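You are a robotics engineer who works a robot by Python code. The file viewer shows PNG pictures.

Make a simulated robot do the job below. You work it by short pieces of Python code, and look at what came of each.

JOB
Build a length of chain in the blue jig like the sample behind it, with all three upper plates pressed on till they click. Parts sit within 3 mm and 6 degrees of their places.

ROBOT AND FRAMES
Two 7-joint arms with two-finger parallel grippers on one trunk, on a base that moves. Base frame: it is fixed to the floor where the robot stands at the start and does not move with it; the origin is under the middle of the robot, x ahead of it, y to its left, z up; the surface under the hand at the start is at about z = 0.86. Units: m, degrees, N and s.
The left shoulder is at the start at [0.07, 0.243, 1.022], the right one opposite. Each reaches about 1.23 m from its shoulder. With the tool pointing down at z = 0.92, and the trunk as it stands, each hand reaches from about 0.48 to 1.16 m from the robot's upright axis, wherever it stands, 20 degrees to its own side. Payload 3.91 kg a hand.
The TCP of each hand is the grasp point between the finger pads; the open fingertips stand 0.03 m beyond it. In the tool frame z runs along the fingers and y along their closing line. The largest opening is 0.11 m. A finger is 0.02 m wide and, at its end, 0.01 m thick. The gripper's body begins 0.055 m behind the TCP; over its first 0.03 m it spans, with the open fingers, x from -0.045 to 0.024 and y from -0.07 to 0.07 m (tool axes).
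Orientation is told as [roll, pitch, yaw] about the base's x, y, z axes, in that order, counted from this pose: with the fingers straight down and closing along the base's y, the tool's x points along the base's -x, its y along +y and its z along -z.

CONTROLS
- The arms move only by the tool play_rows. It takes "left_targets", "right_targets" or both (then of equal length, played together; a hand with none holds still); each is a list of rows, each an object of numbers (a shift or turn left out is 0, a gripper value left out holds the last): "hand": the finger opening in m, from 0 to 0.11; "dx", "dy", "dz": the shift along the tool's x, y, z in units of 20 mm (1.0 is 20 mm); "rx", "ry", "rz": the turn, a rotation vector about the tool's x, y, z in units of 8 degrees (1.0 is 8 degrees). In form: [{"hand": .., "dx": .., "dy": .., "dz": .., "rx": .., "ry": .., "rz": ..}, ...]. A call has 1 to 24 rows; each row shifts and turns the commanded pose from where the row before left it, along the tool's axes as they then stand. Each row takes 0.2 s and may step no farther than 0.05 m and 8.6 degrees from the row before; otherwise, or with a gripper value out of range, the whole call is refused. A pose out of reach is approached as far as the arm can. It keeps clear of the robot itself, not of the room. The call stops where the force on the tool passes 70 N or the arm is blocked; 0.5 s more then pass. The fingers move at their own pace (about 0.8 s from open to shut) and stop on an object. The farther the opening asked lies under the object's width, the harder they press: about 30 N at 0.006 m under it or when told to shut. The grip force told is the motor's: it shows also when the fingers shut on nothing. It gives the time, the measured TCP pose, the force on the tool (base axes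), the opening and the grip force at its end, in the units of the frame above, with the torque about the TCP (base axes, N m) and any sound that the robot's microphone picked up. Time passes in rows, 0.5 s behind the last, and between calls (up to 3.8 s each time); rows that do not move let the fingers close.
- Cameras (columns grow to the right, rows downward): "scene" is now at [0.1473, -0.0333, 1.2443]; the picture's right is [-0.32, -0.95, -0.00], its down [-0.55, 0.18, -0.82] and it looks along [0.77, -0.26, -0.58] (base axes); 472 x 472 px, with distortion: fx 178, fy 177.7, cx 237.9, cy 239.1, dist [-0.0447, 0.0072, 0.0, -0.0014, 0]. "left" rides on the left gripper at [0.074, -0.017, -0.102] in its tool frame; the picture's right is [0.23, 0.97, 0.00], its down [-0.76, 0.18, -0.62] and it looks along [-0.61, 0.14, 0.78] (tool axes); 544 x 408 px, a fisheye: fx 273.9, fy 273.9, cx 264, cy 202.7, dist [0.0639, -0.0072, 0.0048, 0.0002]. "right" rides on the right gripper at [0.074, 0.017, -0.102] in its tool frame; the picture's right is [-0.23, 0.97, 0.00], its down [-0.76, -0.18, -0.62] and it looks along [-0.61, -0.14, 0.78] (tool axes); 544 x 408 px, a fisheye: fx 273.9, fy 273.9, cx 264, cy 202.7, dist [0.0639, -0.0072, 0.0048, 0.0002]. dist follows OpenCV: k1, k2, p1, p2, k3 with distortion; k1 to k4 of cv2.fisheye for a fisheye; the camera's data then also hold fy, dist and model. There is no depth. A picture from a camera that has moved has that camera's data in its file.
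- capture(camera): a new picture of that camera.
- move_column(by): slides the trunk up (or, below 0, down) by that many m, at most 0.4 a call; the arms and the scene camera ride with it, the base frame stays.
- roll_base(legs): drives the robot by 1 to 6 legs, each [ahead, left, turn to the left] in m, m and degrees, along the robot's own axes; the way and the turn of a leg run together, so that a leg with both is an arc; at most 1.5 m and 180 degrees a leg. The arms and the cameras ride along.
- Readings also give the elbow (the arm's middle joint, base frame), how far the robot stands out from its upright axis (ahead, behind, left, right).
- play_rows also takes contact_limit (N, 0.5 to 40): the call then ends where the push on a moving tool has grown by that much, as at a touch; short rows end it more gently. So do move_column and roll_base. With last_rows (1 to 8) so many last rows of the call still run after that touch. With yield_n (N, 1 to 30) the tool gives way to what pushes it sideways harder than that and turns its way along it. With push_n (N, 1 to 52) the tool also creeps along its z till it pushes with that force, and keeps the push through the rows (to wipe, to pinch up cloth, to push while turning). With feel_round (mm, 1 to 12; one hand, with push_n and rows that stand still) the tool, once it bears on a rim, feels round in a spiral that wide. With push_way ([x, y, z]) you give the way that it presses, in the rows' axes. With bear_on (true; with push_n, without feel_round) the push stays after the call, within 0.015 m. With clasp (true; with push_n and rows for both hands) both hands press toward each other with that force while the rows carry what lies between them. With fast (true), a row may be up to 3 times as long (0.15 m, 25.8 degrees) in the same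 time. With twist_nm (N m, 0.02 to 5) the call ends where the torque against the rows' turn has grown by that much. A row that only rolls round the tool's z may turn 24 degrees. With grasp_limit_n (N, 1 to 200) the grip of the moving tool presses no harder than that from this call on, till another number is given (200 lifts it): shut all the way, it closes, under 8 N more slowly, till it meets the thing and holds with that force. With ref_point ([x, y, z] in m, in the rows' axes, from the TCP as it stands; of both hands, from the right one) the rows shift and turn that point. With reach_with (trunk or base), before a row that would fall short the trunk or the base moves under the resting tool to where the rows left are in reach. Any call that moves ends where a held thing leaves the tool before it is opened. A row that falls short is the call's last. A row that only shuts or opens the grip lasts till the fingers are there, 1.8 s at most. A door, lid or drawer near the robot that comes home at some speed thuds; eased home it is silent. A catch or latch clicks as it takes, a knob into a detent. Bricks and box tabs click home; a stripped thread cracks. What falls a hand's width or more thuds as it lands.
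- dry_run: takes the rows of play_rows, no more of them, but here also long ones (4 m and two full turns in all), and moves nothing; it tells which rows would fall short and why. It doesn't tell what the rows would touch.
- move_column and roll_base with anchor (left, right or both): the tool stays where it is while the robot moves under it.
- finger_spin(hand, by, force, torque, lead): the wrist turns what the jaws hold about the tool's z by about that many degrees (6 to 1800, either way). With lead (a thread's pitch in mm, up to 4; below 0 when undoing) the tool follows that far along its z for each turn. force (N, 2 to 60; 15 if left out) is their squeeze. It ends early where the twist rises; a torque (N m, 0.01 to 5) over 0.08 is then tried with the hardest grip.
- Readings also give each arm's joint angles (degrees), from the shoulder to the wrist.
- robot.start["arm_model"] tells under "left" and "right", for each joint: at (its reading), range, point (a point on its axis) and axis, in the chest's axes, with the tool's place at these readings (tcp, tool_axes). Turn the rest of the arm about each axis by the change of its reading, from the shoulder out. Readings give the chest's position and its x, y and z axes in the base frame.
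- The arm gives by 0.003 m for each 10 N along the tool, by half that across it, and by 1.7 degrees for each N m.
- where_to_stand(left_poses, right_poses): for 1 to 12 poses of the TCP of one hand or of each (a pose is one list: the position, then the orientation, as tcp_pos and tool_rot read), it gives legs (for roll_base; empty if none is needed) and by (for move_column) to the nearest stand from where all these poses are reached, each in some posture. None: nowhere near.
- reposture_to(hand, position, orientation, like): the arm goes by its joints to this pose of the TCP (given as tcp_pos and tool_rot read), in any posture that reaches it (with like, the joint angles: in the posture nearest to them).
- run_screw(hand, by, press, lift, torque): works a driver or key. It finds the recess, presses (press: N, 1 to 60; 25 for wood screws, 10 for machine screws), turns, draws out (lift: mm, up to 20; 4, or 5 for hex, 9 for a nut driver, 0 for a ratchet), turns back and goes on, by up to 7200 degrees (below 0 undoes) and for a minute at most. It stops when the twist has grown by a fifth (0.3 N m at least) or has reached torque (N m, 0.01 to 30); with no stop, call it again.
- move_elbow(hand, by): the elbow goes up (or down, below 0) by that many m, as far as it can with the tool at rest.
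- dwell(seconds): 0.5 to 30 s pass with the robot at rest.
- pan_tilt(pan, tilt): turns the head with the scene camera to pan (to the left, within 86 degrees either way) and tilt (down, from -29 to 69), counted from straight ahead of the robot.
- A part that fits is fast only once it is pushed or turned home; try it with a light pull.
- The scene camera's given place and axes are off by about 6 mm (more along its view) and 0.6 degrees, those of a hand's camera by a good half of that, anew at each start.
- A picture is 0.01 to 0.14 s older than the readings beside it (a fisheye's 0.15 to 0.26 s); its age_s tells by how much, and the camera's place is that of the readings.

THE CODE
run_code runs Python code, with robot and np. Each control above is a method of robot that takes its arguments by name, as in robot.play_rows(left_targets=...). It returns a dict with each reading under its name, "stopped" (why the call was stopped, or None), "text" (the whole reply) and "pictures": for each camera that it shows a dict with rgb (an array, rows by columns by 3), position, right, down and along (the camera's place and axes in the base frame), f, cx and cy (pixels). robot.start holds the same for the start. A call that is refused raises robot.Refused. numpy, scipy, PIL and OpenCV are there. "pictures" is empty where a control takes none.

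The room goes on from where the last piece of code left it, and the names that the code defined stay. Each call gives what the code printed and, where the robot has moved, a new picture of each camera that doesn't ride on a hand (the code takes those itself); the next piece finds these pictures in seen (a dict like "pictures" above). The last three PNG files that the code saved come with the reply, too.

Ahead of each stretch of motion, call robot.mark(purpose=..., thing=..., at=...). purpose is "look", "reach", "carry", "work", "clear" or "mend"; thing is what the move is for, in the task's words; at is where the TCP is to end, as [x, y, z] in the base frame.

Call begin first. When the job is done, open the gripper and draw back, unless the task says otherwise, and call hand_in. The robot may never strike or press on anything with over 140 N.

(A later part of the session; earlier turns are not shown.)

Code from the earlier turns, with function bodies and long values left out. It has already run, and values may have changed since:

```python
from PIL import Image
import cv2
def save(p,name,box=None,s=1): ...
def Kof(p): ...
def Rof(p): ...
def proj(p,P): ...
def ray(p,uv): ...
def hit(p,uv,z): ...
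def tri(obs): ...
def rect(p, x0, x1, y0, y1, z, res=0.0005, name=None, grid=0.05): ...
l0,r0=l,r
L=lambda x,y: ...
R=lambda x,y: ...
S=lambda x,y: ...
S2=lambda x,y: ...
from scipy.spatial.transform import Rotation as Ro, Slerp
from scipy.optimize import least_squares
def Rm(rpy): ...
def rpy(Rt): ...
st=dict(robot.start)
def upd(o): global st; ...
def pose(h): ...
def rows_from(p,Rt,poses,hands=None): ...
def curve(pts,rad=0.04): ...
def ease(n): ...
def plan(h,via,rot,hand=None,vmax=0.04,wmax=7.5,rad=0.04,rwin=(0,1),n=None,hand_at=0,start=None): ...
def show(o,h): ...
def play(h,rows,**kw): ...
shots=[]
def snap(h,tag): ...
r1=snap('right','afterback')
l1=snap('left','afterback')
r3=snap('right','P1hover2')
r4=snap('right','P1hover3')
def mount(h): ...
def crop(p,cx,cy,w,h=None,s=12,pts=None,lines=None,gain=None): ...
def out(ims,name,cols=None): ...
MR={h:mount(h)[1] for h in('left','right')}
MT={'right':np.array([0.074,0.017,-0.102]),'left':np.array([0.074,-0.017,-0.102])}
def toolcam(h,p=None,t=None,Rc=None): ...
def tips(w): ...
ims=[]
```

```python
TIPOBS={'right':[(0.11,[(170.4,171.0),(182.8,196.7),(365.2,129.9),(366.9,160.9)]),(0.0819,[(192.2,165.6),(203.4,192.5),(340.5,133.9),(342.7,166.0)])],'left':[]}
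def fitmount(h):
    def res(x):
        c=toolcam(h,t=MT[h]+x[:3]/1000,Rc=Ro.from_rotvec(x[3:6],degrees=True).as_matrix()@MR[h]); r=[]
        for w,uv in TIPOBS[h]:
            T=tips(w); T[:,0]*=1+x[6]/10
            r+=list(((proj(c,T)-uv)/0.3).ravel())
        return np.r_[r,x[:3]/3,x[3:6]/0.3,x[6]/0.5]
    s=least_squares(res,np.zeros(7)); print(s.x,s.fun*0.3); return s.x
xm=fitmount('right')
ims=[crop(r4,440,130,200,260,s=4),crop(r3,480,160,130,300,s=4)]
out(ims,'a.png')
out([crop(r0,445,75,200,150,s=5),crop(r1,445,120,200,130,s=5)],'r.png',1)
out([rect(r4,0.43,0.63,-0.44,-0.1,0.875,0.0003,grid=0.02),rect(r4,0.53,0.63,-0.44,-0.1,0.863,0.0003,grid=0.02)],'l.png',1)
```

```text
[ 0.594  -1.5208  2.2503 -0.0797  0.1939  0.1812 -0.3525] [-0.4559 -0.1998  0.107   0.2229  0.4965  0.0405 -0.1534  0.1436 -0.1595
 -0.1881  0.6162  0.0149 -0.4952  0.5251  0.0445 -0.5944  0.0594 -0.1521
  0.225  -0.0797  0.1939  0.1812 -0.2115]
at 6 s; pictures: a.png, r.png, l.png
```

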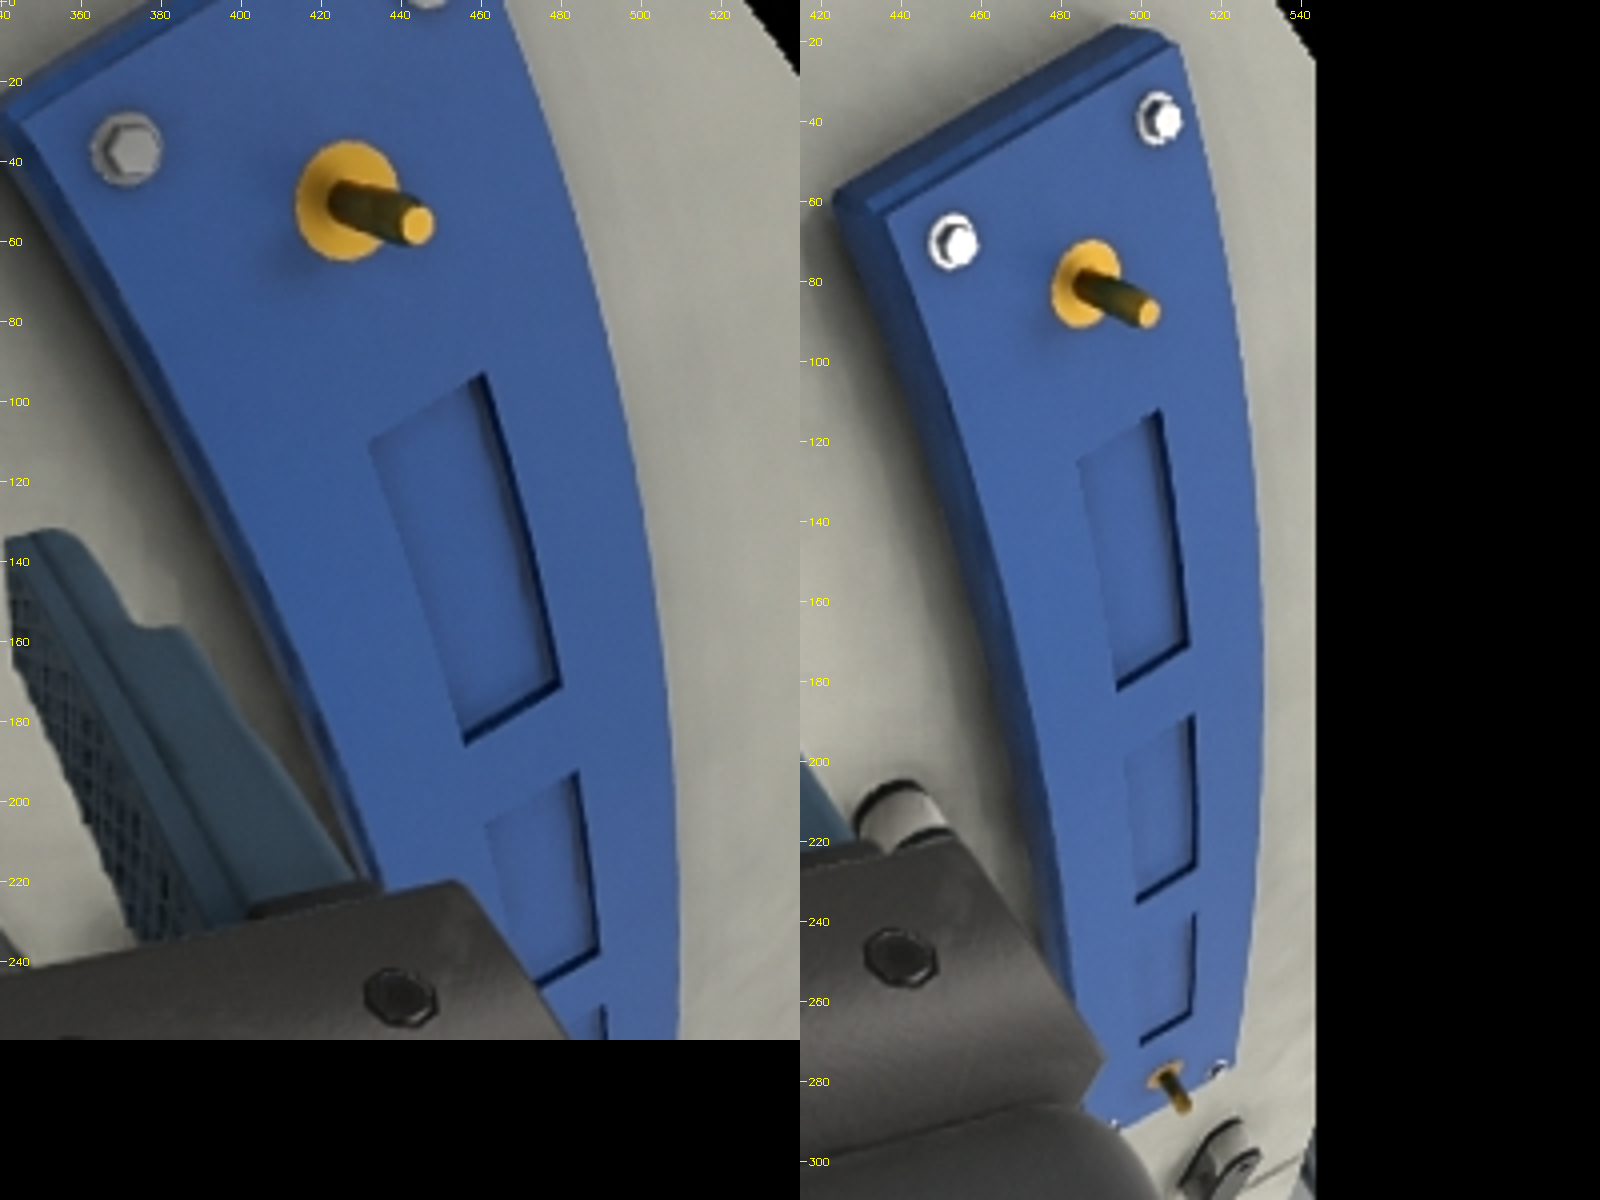

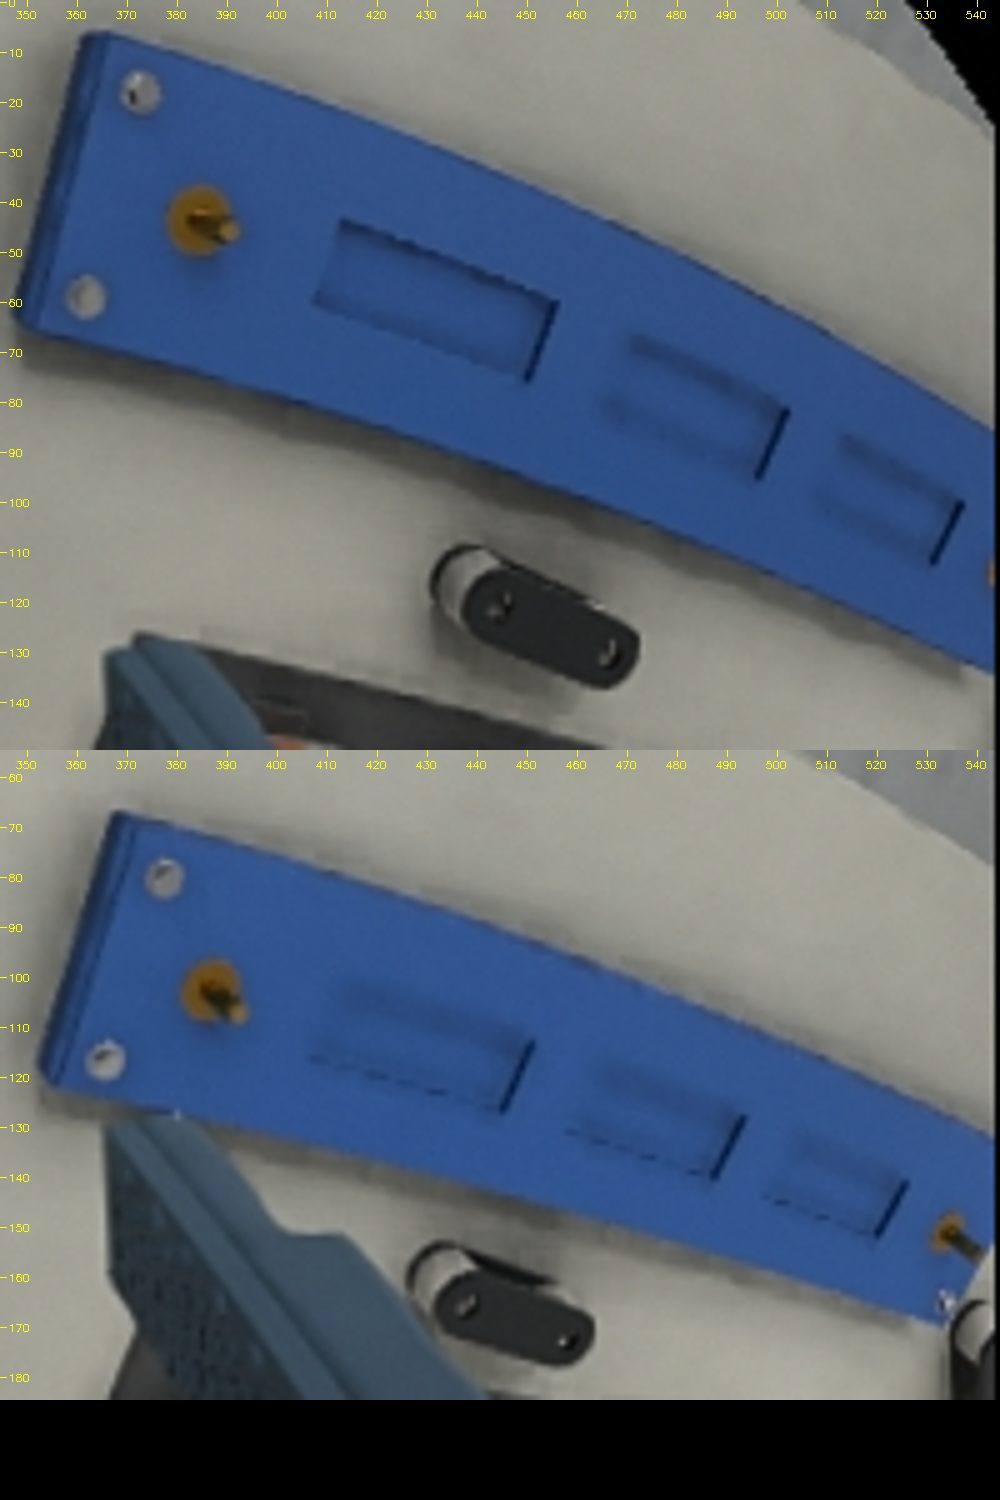

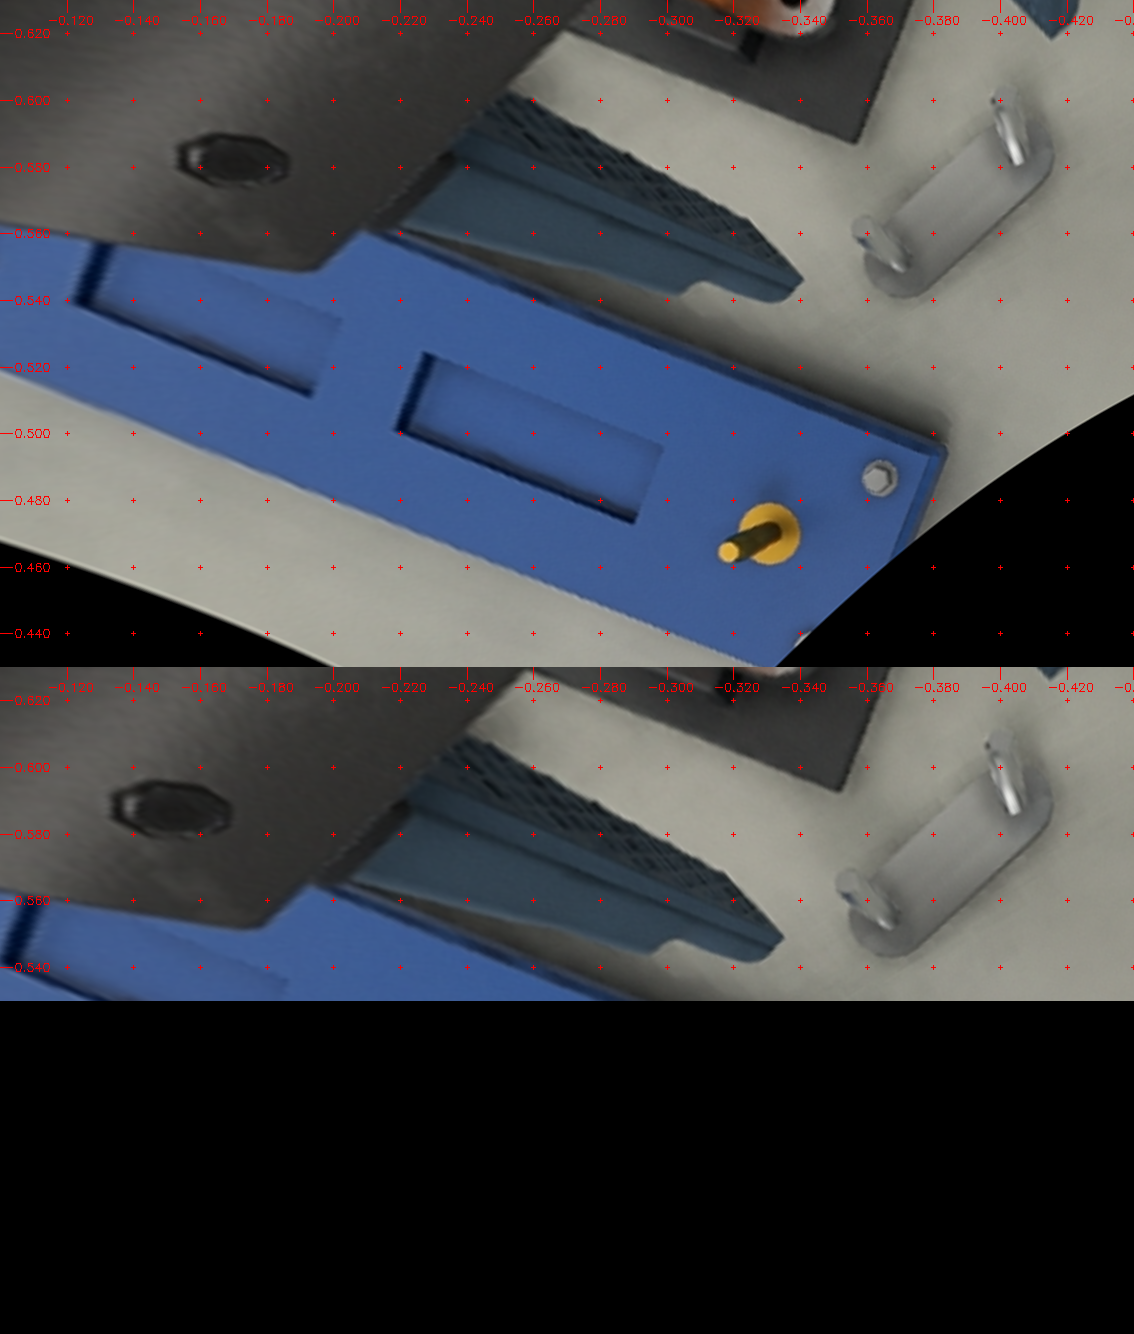

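```python
from scipy.ndimage import map_coordinates, gaussian_filter1d
# parameters in mm / deg
G=dict(X=538.,Y=-166.,Z=874.,A=68.6,p=50.8,hl=38.,hw=12.5,hb=22.,sa=200.,sb=28.,rd=9.,rw=5.,JL=211.,JW=40.,dp=3.,rt=2.5,fw=0.)
MX={'right':xm[:6].copy(),'left':np.zeros(6)}
def J(q,g=None):
    g=g or G; q=np.asarray(q,float).reshape(-1,3); A=np.radians(g['A'])
    B=np.array([[np.cos(A),np.sin(A),0],[np.sin(A),-np.cos(A),0],[0,0,1]])
    return (q@B+[g['X'],g['Y'],g['Z']])/1000
def Jinv(P,g=None):
    g=g or G; A=np.radians(g['A']); B=np.array([[np.cos(A),np.sin(A),0],[np.sin(A),-np.cos(A),0],[0,0,1]])
    return (np.asarray(P)*1000-[g['X'],g['Y'],g['Z']])@B.T
def prior(s):
    if 'p0' not in s:
        h=s['hand']; Rt=Rof(s).T@MR[h].T; Rt=Ro.from_matrix([Rt,Rm(s['rot'])]).mean().as_matrix()
        s['R0']=Rt; s['p0']=(s['position']-Rt@MT[h]+s['tcp'])/2; s['d']=np.zeros(6)
    return s['p0'],s['R0']
def tool(s,d=None):
    p,Rt=prior(s); d=s['d'] if d is None else d
    return p+d[:3]/1000,Ro.from_rotvec(d[3:],degrees=True).as_matrix()@Rt
def mnt(h,m=None):
    m=MX[h] if m is None else m
    return MT[h]+m[:3]/1000,Ro.from_rotvec(m[3:6],degrees=True).as_matrix()@MR[h]
def cam(s,d=None,m=None):
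    p,Rt=tool(s,d); t,Rc=mnt(s['hand'],m); C=Rt@Rc
    q={k:s[k] for k in('rgb','f','fy','cx','cy','dist','model')}; q.update(position=p+Rt@t,right=C[:,0],down=C[:,1],along=C[:,2]); return q
def tcam(s):
    t,Rc=mnt(s['hand']); return toolcam(s['hand'],s,t,Rc)
def feat(k,g):
    if k[0]=='disc': return [k[1]*3.5*g['p'],0,0.2]
    if k[0]=='top': return [k[1]*3.5*g['p'],0,g['hb']]
    if k[0]=='wash': return [k[1]*g['sa'],k[2]*g['sb'],0.7]
    if k[0]=='c': return [k[1]*2*g['p']+k[2]*g['hl'],k[3]*g['hw'],0]
def P_(d,x0,y0,s,ox=0,oy=0): return [(k,((v[0]-ox+.5)/s-.5+x0,(v[1]-oy+.5)/s-.5+y0)) for k,v in d.items()]
r4['pts']=P_({('disc',-1):(347,201),('top',-1):(417,225),('wash',-1,1):(126,148),('c',-1,-1,1):(367,442),('c',-1,-1,-1):(485,372),('c',-1,1,-1):(563,685),('c',-1,1,1):(465,747),('c',0,-1,-1):(579,770),('c',0,1,-1):(601,953),('c',0,-1,1):(484,824)},340,0,4)
r3['pts']=P_({('disc',-1):(1086,283),('top',-1):(1149,313),('wash',-1,1):(953,241),('wash',-1,-1):(1159,118),('c',-1,-1,1):(1076,461),('c',-1,-1,-1):(1161,409),('c',-1,1,-1):(1190,647),('c',-1,1,1):(1117,692),('c',0,-1,-1):(1195,713),('c',0,1,-1):(1196,867),('c',0,1,1):(1136,904),('c',1,-1,-1):(1196,912),('c',1,1,-1):(1193,1015),('c',1,1,1):(1140,1048),('disc',1):(1165,1076),('top',1):(1186,1110)},415,10,4,800)
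r0['pts']=P_({('disc',-1):(199,220),('top',-1):(230,231),('wash',-1,1):(86,297),('wash',-1,-1):(140,92),('c',-1,-1,1):(311,302),('c',-1,-1,-1):(341,217),('c',-1,1,-1):(559,300),('c',-1,1,1):(530,382),('c',0,1,-1):(790,408),('c',0,1,1):(761,481),('c',1,1,-1):(966,502),('c',1,1,1):(936,567)},345,0,5)
r1['pts']=P_({('disc',-1):(211,990),('top',-1):(238,1013),('wash',-1,1):(105,1059),('wash',-1,-1):(164,878),('c',-1,1,-1):(535,1041),('c',-1,1,1):(505,1114),('c',0,1,-1):(747,1115),('c',0,1,1):(715,1182),('c',1,1,-1):(909,1180),('c',1,1,1):(878,1240),('disc',1):(949,1234)},345,55,5,0,750)
r1['loose']=l1['loose']=3
def BA(free,verbose=True,hands=('right',)):
    SS=[s for s in shots if (s.get('pts') or s.get('edges')) and s['hand'] in hands]
    for s in SS: prior(s)
    x0=np.r_[[G[k] for k in free],np.concatenate([MX[h] for h in hands]),np.concatenate([s['d'] for s in SS])]
    nf=len(free); nm=nf+6*len(hands)
    def un(x):
        g=dict(G); g.update(zip(free,x[:nf])); return g,{h:x[nf+6*i:nf+6*i+6] for i,h in enumerate(hands)},x[nm:].reshape(-1,6)
    def sres(s,g,m,d):
        c=cam(s,d,m); r=[]
        if s.get('pts'): r.append(((proj(c,J([feat(k,g) for k,_ in s['pts']],g))-np.array([v for _,v in s['pts']]))/0.35).ravel())
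        for fn,uv,nn,sg in s.get('edges',[]): r.append(np.sum((proj(c,J(fn(g),g))-uv)*nn,1)/sg)
        return np.concatenate(r)
    def res(x):
        g,M,D=un(x); r=[]
        for s,d in zip(SS,D):
            k=s.get('loose',1); r+=[sres(s,g,M[s['hand']],d),d[:3]/0.9/k,d[3:]/0.07/k]
        for h in hands:
            t,Rc=mnt(h,M[h]); c=toolcam(h,None,t,Rc)
            for w,uv in TIPOBS[h]:
                T=tips(w); T[:,0]*=1+g['fw']/10; r.append(((proj(c,T)-uv)/0.6).ravel())
            r+=[M[h][:3]/3,M[h][3:]/0.35]
        r.append([g['fw']/0.5]); r.append((x[:nf]-x0[:nf])/30)
        return np.concatenate(r)
    so=least_squares(res,x0,loss='soft_l1',f_scale=2); g,M,D=un(so.x); G.update(g); MX.update(M)
    sd=np.sqrt(np.diag(np.linalg.pinv(so.jac.T@so.jac)))
    for s,d in zip(SS,D):
        s['d']=d.copy()
        if verbose: print(s['hand'],s['tag'],np.round(d,2),'rms',np.round(np.sqrt(np.mean(sres(s,g,M[s['hand']],d)**2)),2))
    print({k:(round(float(G[k]),2),round(float(e),2)) for k,e in zip(free,sd)}); print({h:np.round(MX[h],2) for h in hands},np.round(sd[nf:nm],2))
BA(['X','Y','Z','A','p','hl','hw','hb','sa','sb','fw'])
for s in(r1,r3,r4): print(tool(s)[0],rpy(tool(s)[1]))
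```

```text
right start [-0.12  1.49 -0.19 -0.    0.02 -0.04] rms 0.58
right afterback [-2.94  0.33  1.87  0.13  0.04  0.09] rms 0.68
right P1hover2 [ 0.36  0.03 -0.21 -0.   -0.01  0.06] rms 0.65
right P1hover3 [ 0.06 -1.62  0.2   0.01 -0.01 -0.02] rms 0.6
{'X': (535.45, 0.98), 'Y': (-172.6, 2.22), 'Z': (877.95, 1.51), 'A': (68.43, 0.17), 'p': (50.53, 0.35), 'hl': (37.51, 0.27), 'hw': (12.36, 0.12), 'hb': (19.16, 0.29), 'sa': (200.99, 1.39), 'sb': (26.87, 0.23), 'fw': (-0.31, 0.14)}
{'right': array([ 1.02, -1.98,  2.25, -0.2 ,  0.06,  0.05])} [0.38 0.54 0.42 0.16 0.14 0.15]
[ 0.4048 -0.4955  1.1328] [0.2392 0.2089 0.0157]
[ 0.6014 -0.4606  0.9657] [-0.0028  0.0313 43.7358]
[ 0.5738 -0.3837  0.9354] [-0.0268  0.0708 43.648 ]
at 6 s; pictures: none, as the robot has not moved
```

```python
def stad(p,r,n=14,m=12):
    t=np.linspace(-np.pi/2,np.pi/2,n); s=np.linspace(1,-1,m+2)[1:-1]
    P=np.r_[np.c_[p/2+r*np.cos(t),r*np.sin(t)],np.c_[s*p/2,0*s+r],np.c_[-p/2-r*np.cos(t),-r*np.sin(t)],np.c_[-s*p/2,0*s-r]]
    N=np.r_[np.c_[np.cos(t),np.sin(t)],np.c_[0*s,0*s+1],np.c_[-np.cos(t),-np.sin(t)],np.c_[0*s,0*s-1]]
    return np.c_[P,np.zeros(len(P))],np.c_[N,np.zeros(len(P))]
def circ(c,r,n=24):
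    t=np.linspace(0,2*np.pi,n,endpoint=False); N=np.c_[np.cos(t),np.sin(t),0*t]; return np.array(c)+r*N,N
def cl(a): return np.r_[a,a[:1]]
def place(P,x):  # x: mm,mm,mm,deg -> metres
    return (np.asarray(P,float)@Ro.from_euler('z',x[3],degrees=True).as_matrix().T+x[:3])/1000
def pinlines(c,x,r=11.5,hp=25,rp=3.5,rt=2.5):
    p=G['p']; Ls=[cl(stad(p,r)[0])]+[cl(circ([k*p/2,0,0],rp)[0]) for k in(-1,1)]+[cl(circ([k*p/2,0,hp],rt)[0]) for k in(-1,1)]
    return [proj(c,place(a,x)) for a in Ls]
U4=lambda x,y:(cam(r4),((x+.5)/6-.5+170,(y+.5)/6-.5+80)); U3=lambda x,y:(cam(r3),((x+.5)/4.5-.5+290,(y+.5)/4.5-.5))
print('pin top',tri([U4(815,360),U3(514,654)]))
print('tray',tri([U4(358,766),U3(125,897)]))
print('hole',tri([U4(635,844),U3(312,944)]))
for z in(0.885,0.888,0.891): print(hit(cam(r4),[U4(815,360)[1],U4(299,459)[1]],z))
x=np.array([572.,-388.,865.,133.7])
out([crop(r4,265,130,130,90,s=8,lines=pinlines(cam(r4),x)),crop(r3,360,135,130,70,s=8,lines=pinlines(cam(r3),x))],'a.png',1)
```

```text
pin top (array([ 0.5545, -0.3701,  0.8935]), [array([-0. ,  0.1]), array([ 0. , -0.1])])
tray (array([ 0.6471, -0.3763,  0.8602]), [array([-0. , -0.2]), array([0. , 0.1])])
hole (array([ 0.6284, -0.3435,  0.8756]), [array([-0. , -0.3]), array([0. , 0.2])])
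[[ 0.5572 -0.3669  0.885 ]
 [ 0.5937 -0.4067  0.885 ]]
[[ 0.5562 -0.368   0.888 ]
 [ 0.592  -0.407   0.888 ]]
[[ 0.5553 -0.3692  0.891 ]
 [ 0.5903 -0.4074  0.891 ]]
at 6 s; pictures: a.png
```

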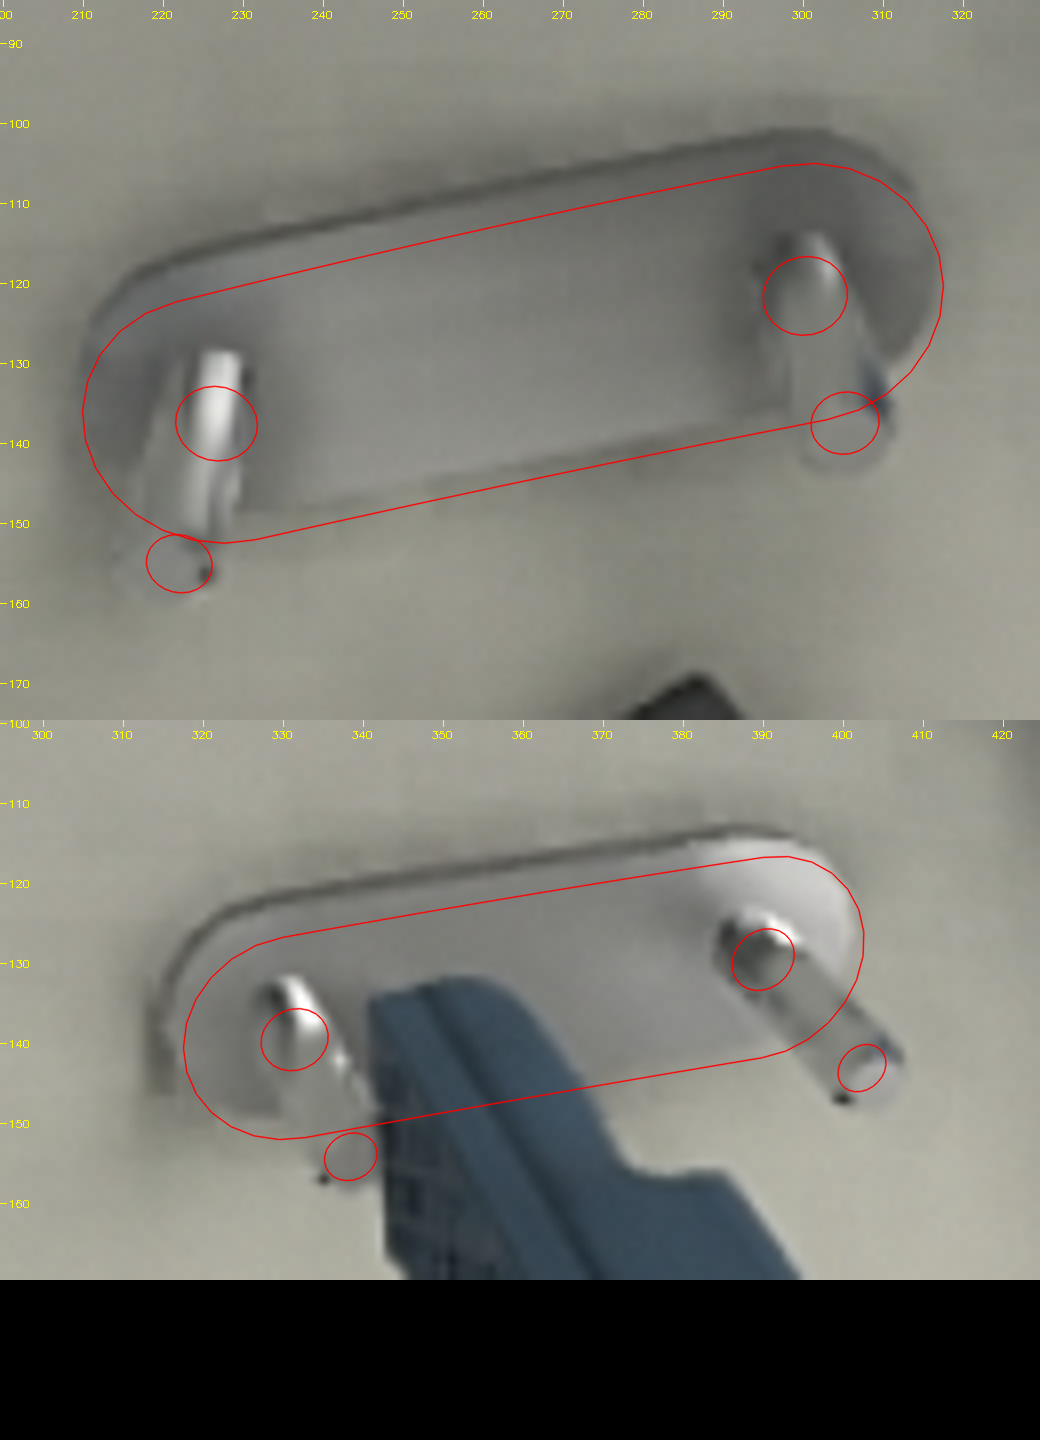

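```python
robot.mark(purpose='reach',thing='first lower pin plate',at=[0.5715,-0.3888,0.9])
rows=plan('right',[[0.5718,-0.3882,0.922],[0.5715,-0.3888,0.900]],[0,0,43],vmax=0.016,start=tool(r4))
o=play('right',rows+[{'hand':0.0}],grasp_limit_n=16)
r5=snap('right','P1grip')
save(r5,'r.png',s=2); out(crop(r5,268,165,180,120,s=7),'a.png')
```

```text
right t 8.8 stop None pos [0.5702, -0.3883, 0.8994] rot [-0.1, -0.4, 43.2] F [-0.4, 0.3, -0.2] M [0.02, -0.02, 0.01] w 0.0582 g 14.7 q [-30.7, 127.2, 23.6, 119.2, 112.7, -64.4, -1.5]
at 9 s; pictures: scene, r.png, a.png
```

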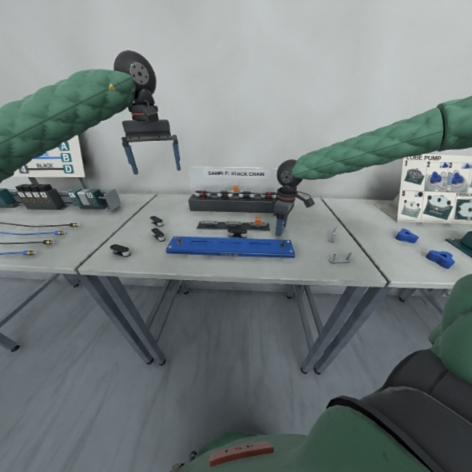

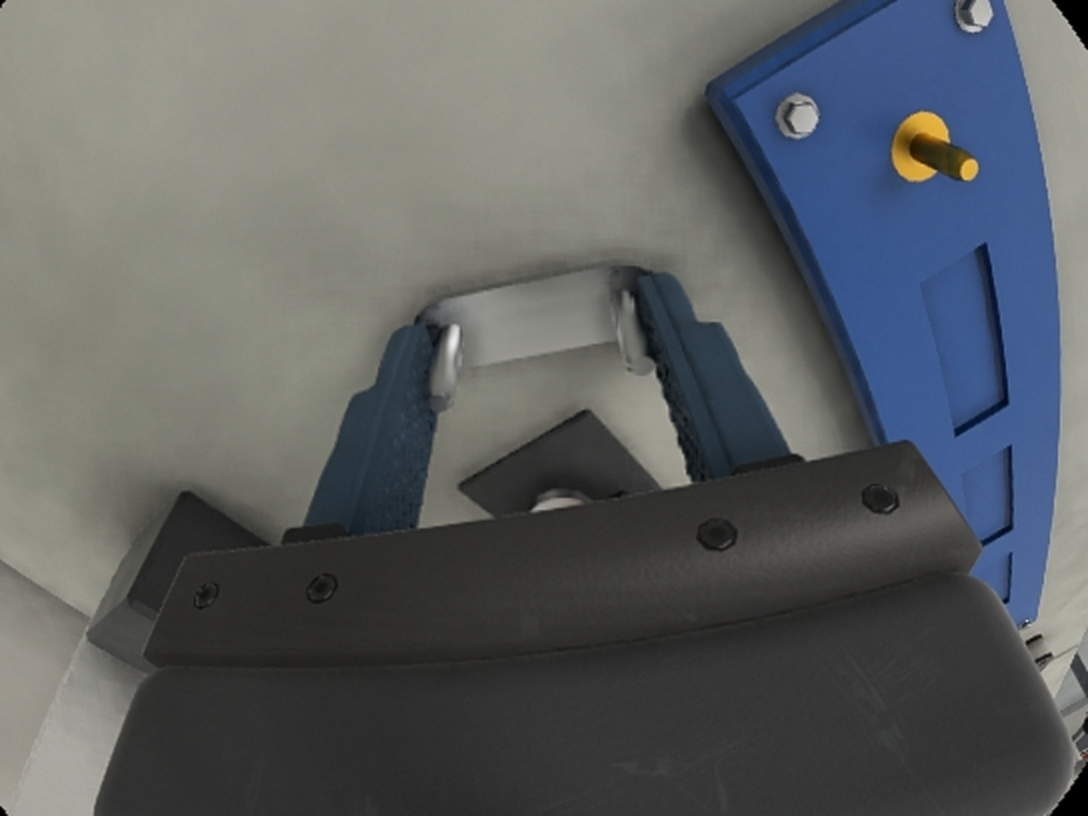

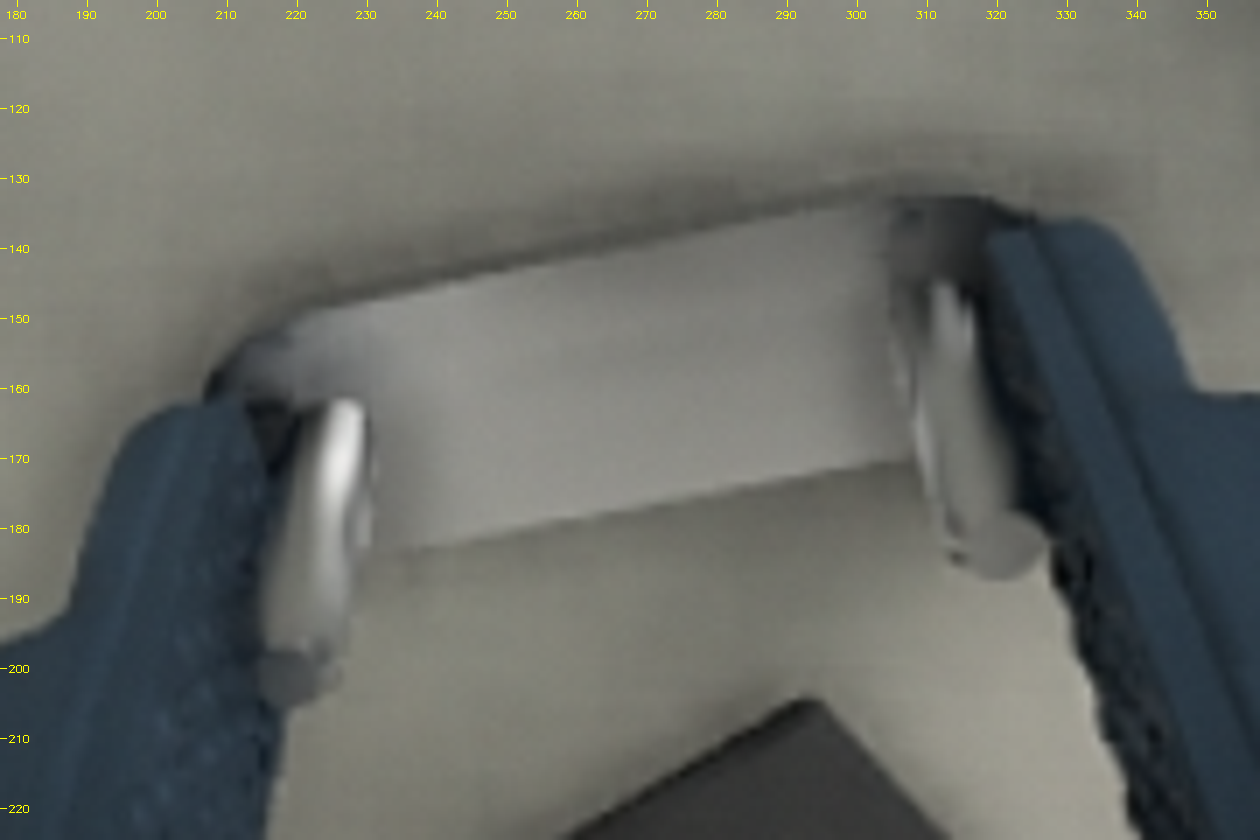

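```python
G['p']=50.8; BA(['X','Y','Z','A','hl','hw','hb','sa','sb','fw'])
def both(lr,rr,**kw):
    n=max(len(lr),len(rr)); lr=lr+[{'dx':0.}]*(n-len(lr)); rr=rr+[{'dx':0.}]*(n-len(rr))
    d=robot.dry_run(left_targets=lr,right_targets=rr)['text']; print(n,d)
    assert 'every row' in d
    o=upd(robot.play_rows(left_targets=lr,right_targets=rr,**kw)); show(o,'left'); show(o,'right'); return o
T=J([2*G['p'],0,0])[0]; print(T)
p,Rt=tool(r5)
robot.mark(purpose='carry',thing='first lower pin plate to the left pocket of the jig',at=[T[0],T[1],0.914])
rr=plan('right',[p+[0,0,0.06],[T[0],T[1],0.965],[T[0],T[1],0.932]],[0,0,G['A']-90],rwin=(0.1,0.92),start=(p,Rt))
lr=plan('left',[[0.63,0.185,0.95]],[0,0,51],hand=0.05)
o=both(lr,rr)
r6=snap('right','P1overL'); l4=snap('left','I2hover')
save(r6,'r.png',s=2); out(crop(r6,268,150,180,120,s=7),'a.png'); save(l4,'l.png',s=2)
```

```text
right start [-0.32  1.4   0.03  0.01  0.02 -0.04] rms 0.57
right afterback [-3.46  0.14  2.24  0.14  0.04  0.1 ] rms 0.68
right P1hover2 [ 0.58 -0.05 -0.32 -0.   -0.02  0.06] rms 0.65
right P1hover3 [ 0.09 -1.34  0.05  0.   -0.01 -0.02] rms 0.61
{'X': (535.49, 0.98), 'Y': (-171.05, 0.75), 'Z': (877.13, 1.04), 'A': (68.47, 0.16), 'hl': (37.7, 0.12), 'hw': (12.42, 0.08), 'hb': (19.26, 0.26), 'sa': (202.02, 0.2), 'sb': (26.99, 0.17), 'fw': (-0.31, 0.14)}
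{'right': array([ 0.99, -2.19,  2.19, -0.26,  0.08,  0.02])} [0.38 0.47 0.41 0.14 0.13 0.15]
[ 0.5728 -0.0765  0.8771]
13 every row is in reach
left t 12.5 stop None pos [0.6283, 0.1884, 0.9512] rot [0.1, 0.0, 50.9] F [-0.7, -0.2, -0.5] M [0.03, 0.01, 0.0] w 0.0499 g 0.0 q [102.2, 48.1, -90.8, 112.3, -79.9, 94.4, -64.5]
right t 12.5 stop None pos [0.5724, -0.077, 0.9322] rot [-0.1, 0.2, -20.9] F [1.2, -1.0, -0.7] M [0.0, 0.03, 0.01] w 0.0582 g 14.7 q [-53.9, 146.2, 59.8, 117.4, 113.4, -70.3, 92.6]
at 13 s; pictures: scene, r.png, a.png, l.png
```

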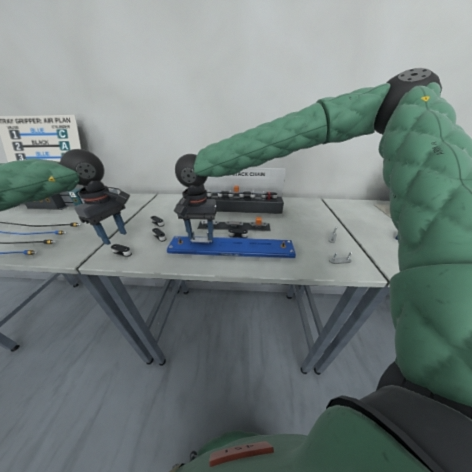

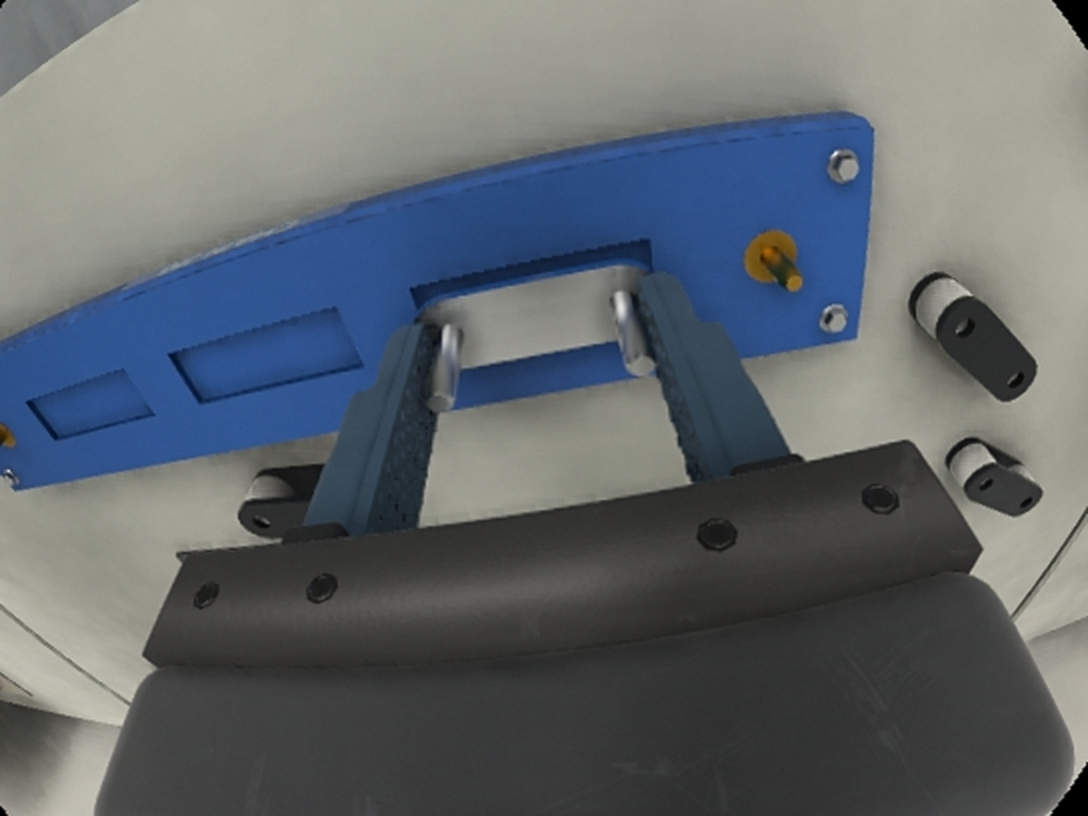

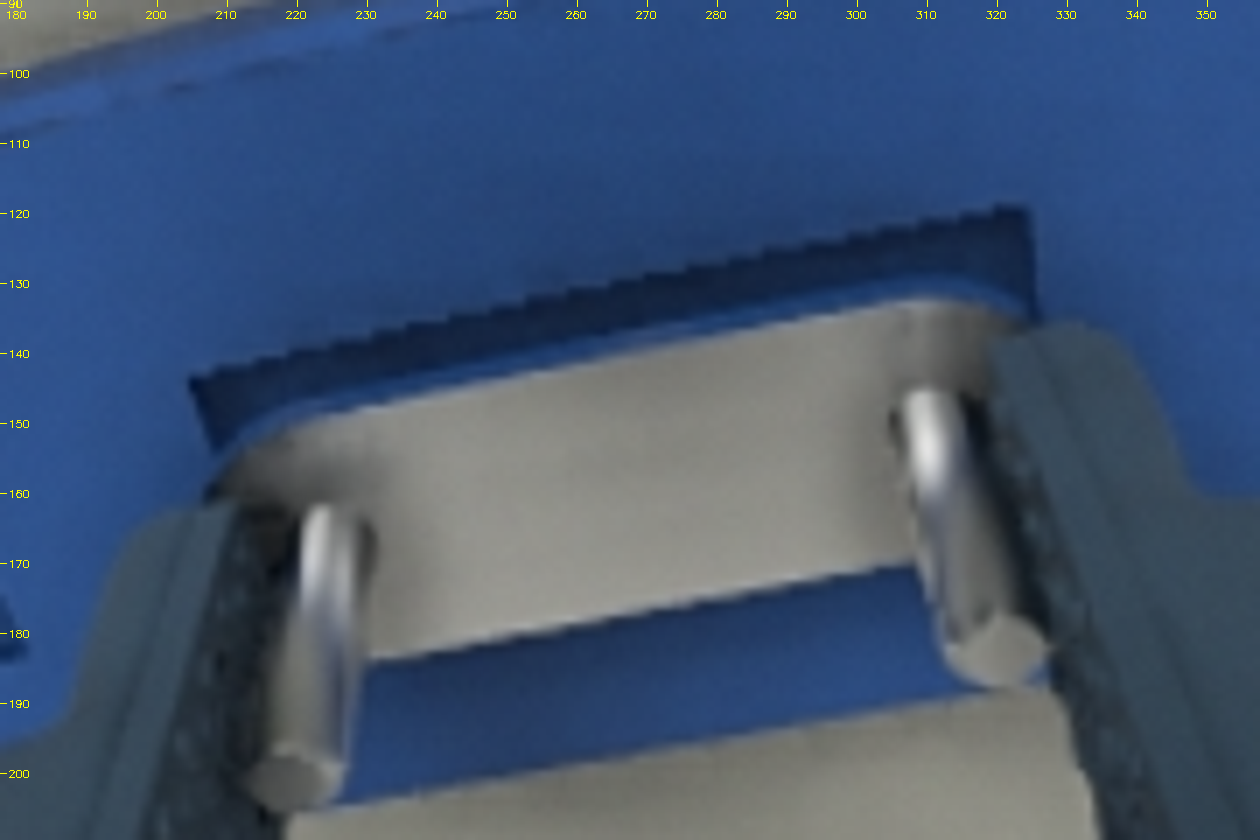

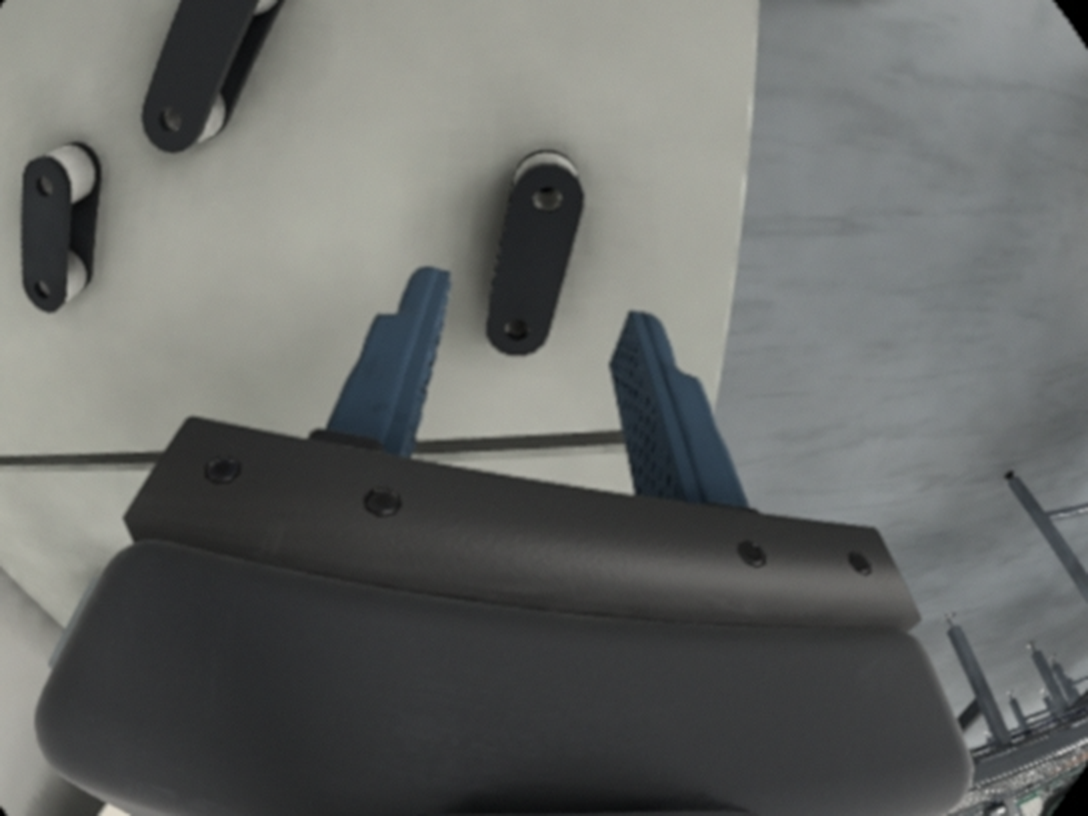

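```python
def emeas(c,P,N,img,pol,rng=3.,thr=4.,Tn=None):
    # P,N in camera's world frame (m). returns mask, uv, normals
    Tn=np.cross([0,0,1.],N) if Tn is None else Tn
    uv=proj(c,P); t=proj(c,P+Tn*2e-4)-uv; t/=np.linalg.norm(t,axis=1,keepdims=True)
    n=np.c_[t[:,1],-t[:,0]]; sg=np.sign(np.sum(n*(proj(c,P+N*2e-4)-uv),1)); n*=sg[:,None]
    ss=np.arange(-rng-1.5,rng+1.51,0.125); pr=0
    for k in(-1,-.5,0,.5,1):
        q=uv[:,None]+n[:,None]*ss[None,:,None]+t[:,None]*k
        pr=pr+map_coordinates(img,[q[...,1],q[...,0]],order=3,mode='nearest')/5
    g=gaussian_filter1d(pr,4,axis=1,order=1)*8
    g=np.abs(g) if pol==0 else g*pol
    ok=np.abs(ss)<=rng; i=np.argmax(np.where(ok,g,-1e9),1); gm=g[np.arange(len(g)),i]; off=ss[i]
    m=(gm>thr)&(np.abs(off)<rng-0.1)&(uv[:,0]>3)&(uv[:,0]<540)&(uv[:,1]>3)&(uv[:,1]<404)
    return m,uv+n*off[:,None],n
def gmask(s,boxes=()):
    M=np.zeros((408,544),np.uint8); c=tcam(s); w=s['w']
    poly=np.array([[86,273],[230,254],[455,215],[500,262],[544,330],[544,408],[40,408],[66,325]],float)
    if s['hand']=='left': poly=np.array([[95,203],[250,230],[440,257],[465,308],[490,408],[0,408],[20,300],[45,240]],float)
    cv2.fillPoly(M,[poly.astype(np.int32)],1)
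    B=list(boxes)
    for k in(-1,1):
        B+=[((-.011,.011),(k*(w/2-.001),k*(w/2+.011)),(0,.031)),((-.012,.012),(k*(w/2-.001),k*(w/2+.018)),(-.06,.010))]
    for b in B:
        uv=proj(c,[[x,y,z] for x in b[0] for y in b[1] for z in np.linspace(*b[2],4)]); cv2.fillConvexPoly(M,cv2.convexHull(np.round(uv).astype(np.int32)),1)
    return cv2.dilate(M,np.ones((5,5),np.uint8))
def jigedges(s,rng=3.,boxes=(),pockets=(-1,0,1),discs=(-1,1),wboxes=()):
    c=cam(s); I=s['rgb'].astype(float); RB=I[...,0]-I[...,2]; M=gmask(s,boxes); cj=Jinv(c['position']); E=[]
    for b in wboxes:
        for a0 in np.arange(b[0][0],b[0][1],10.):
            uv=proj(c,J([[x,y,z] for x in (a0,min(a0+10,b[0][1])) for y in b[1] for z in b[2]])); cv2.fillConvexPoly(M,cv2.convexHull(np.round(uv).astype(np.int32)),1)
    def add(fn,N,img,pol,thr,sg,vis=None):
        Pj=fn(G); P=J(Pj); Nw=(J(Pj+N)-P)*1000
        m,uv,n=emeas(c,P,Nw,img,pol,rng,thr)
        if vis is not None: m&=vis
        ii=np.clip(np.round(uv).astype(int),0,[543,407]); m&=M[ii[:,1],ii[:,0]]==0
        m&=np.hypot(uv[:,0]-264,uv[:,1]-203)<322
        if m.sum()>=3: E.append((lambda g,fn=fn,m=m:fn(g)[m],uv[m],n[m],sg))
    def away(Pj,N):
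        v=Pj-cj; return np.sum(v[:,:2]*N[:,:2],1)/np.abs(v[:,2]),np.sum(v[:,:2]*N[:,:2],1)/np.linalg.norm(v[:,:2],axis=1)
    for k in discs:
        fn=lambda g,k=k:circ([k*3.5*g['p'],0,0.2],g['rd'],20)[0]; N=circ([0,0,0],1,20)[1]
        add(fn,N,I[...,0],-1,10,0.5,away(fn(G),N)[1]<0.7)
    for k in(-1,1):
        for j in(-1,1):
            fn=lambda g,k=k,j=j:circ([k*g['sa'],j*g['sb'],0.7],g['rw'],10)[0]; N=circ([0,0,0],1,10)[1]
            add(fn,N,RB,-1,10,0.8,away(fn(G),N)[0]<0.4)
    u=np.linspace(-.9,.9,10); v=np.linspace(-.7,.7,5)
    for k in pockets:
        for j in(-1,1):
            add(lambda g,k=k,j=j:np.c_[2*k*g['p']+u*g['hl'],0*u+j*g['hw'],0*u],np.tile([0,j,0.],(10,1)),I[...,2],1,7,0.5)
            add(lambda g,k=k,j=j:np.c_[2*k*g['p']+j*g['hl']+0*v,v*g['hw'],0*v],np.tile([j,0,0.],(5,1)),I[...,2],1,7,0.5)
    u2=np.linspace(-.97,.97,30); v2=np.linspace(-.85,.85,8)
    for j in(-1,1):
        fn=lambda g,j=j:np.c_[u2*209,0*u2+j*g['JW'],0*u2]; N=np.tile([0,j,0.],(30,1)); add(fn,N,I[...,0],1,15,0.6,away(fn(G),N)[0]>0.5)
        fn=lambda g,j=j:np.c_[0*v2+j*g['JL'],v2*36,0*v2]; N=np.tile([j,0,0.],(8,1)); add(fn,N,I[...,0],1,15,0.6,away(fn(G),N)[0]>0.5)
    s['edges']=E; s['mask']=M
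def jiglines(s):
    c=cam(s); g=G; Ls=[]
    def box(a,hl,hw):
        t=np.linspace(0,1,20)[:,None]; C=np.array([[a-hl,-hw,0],[a+hl,-hw,0],[a+hl,hw,0],[a-hl,hw,0],[a-hl,-hw,0]])
        return np.concatenate([C[i]*(1-t)+C[i+1]*t for i in range(4)])
    for k in(-1,0,1): Ls.append(box(2*k*g['p'],g['hl'],g['hw']))
    Ls.append(box(0,g['JL'],g['JW']))
    for k in(-1,1):
        Ls+=[cl(circ([k*3.5*g['p'],0,.2],g['rd'])[0]),cl(circ([k*3.5*g['p'],0,g['hb']],g['rt'])[0])]+[cl(circ([k*g['sa'],j*g['sb'],.7],g['rw'])[0]) for j in(-1,1)]
    return [proj(c,J(a)) for a in Ls]
def overlay(s,cx=272,cy=150,w=544,h=300,z=3,extra=()):
    im=crop(s,cx,cy,w,h,s=z,lines=jiglines(s)+list(extra)); x0=int(round(cx-w/2));y0=int(round(cy-h/2))
    for e in s.get('edges',[]):
        for q in (e[1]-[x0,y0]+.5)*z-.5: cv2.circle(im,tuple(int(round(a)) for a in q),1,(0,255,0),-1)
    return im
r6['pts']=P_({('disc',1):(771,256),('top',1):(794,283),('wash',1,1):(833,318),('wash',1,-1):(843,165),('c',1,-1,-1):(410,288),('c',1,1,-1):(650,239),('c',0,-1,-1):(167,354),('c',0,1,-1):(336,307),('c',0,1,1):(363,367),('c',0,-1,1):(198,404),('c',-1,-1,1):(55,440),('c',-1,-1,-1):(25,401),('c',-1,1,1):(155,415)},0,0,2)
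G['JW']=37;G['JL']=212
FREE=['X','Y','Z','A','hl','hw','hb','sa','sb','fw']
BA(FREE)
PB=[((-.016,.016),(-.039,.039),(0.036,.042)),((-.006,.006),(-.03,-.02),(0.003,.04)),((-.006,.006),(.02,.03),(0.003,.04))]
for s in(r0,r1,r3,r4): jigedges(s)
for s in(r5,r6): jigedges(s,4,PB)
out(overlay(r6),'r.png');out(overlay(r5),'a.png');out(overlay(r3),'l.png')
```

```text
right start [-0.32  1.19  0.13  0.02  0.01 -0.03] rms 0.57
right afterback [-3.4  -0.    2.2   0.16  0.04  0.12] rms 0.72
right P1hover2 [ 0.71 -0.39 -0.43 -0.01 -0.02  0.05] rms 0.63
right P1hover3 [ 0.5  -1.8  -0.02  0.   -0.02 -0.02] rms 0.63
right P1overL [-0.54  0.71  0.08 -0.    0.   -0.02] rms 0.72
{'X': (536.3, 0.65), 'Y': (-171.63, 0.6), 'Z': (877.23, 0.69), 'A': (68.38, 0.12), 'hl': (37.7, 0.08), 'hw': (12.34, 0.06), 'hb': (19.26, 0.21), 'sa': (201.89, 0.16), 'sb': (27.0, 0.12), 'fw': (-0.3, 0.14)}
{'right': array([ 1.21, -1.9 ,  2.28, -0.2 , -0.01,  0.13])} [0.34 0.3  0.4  0.08 0.11 0.11]
at 13 s; pictures: r.png, a.png, l.png
```

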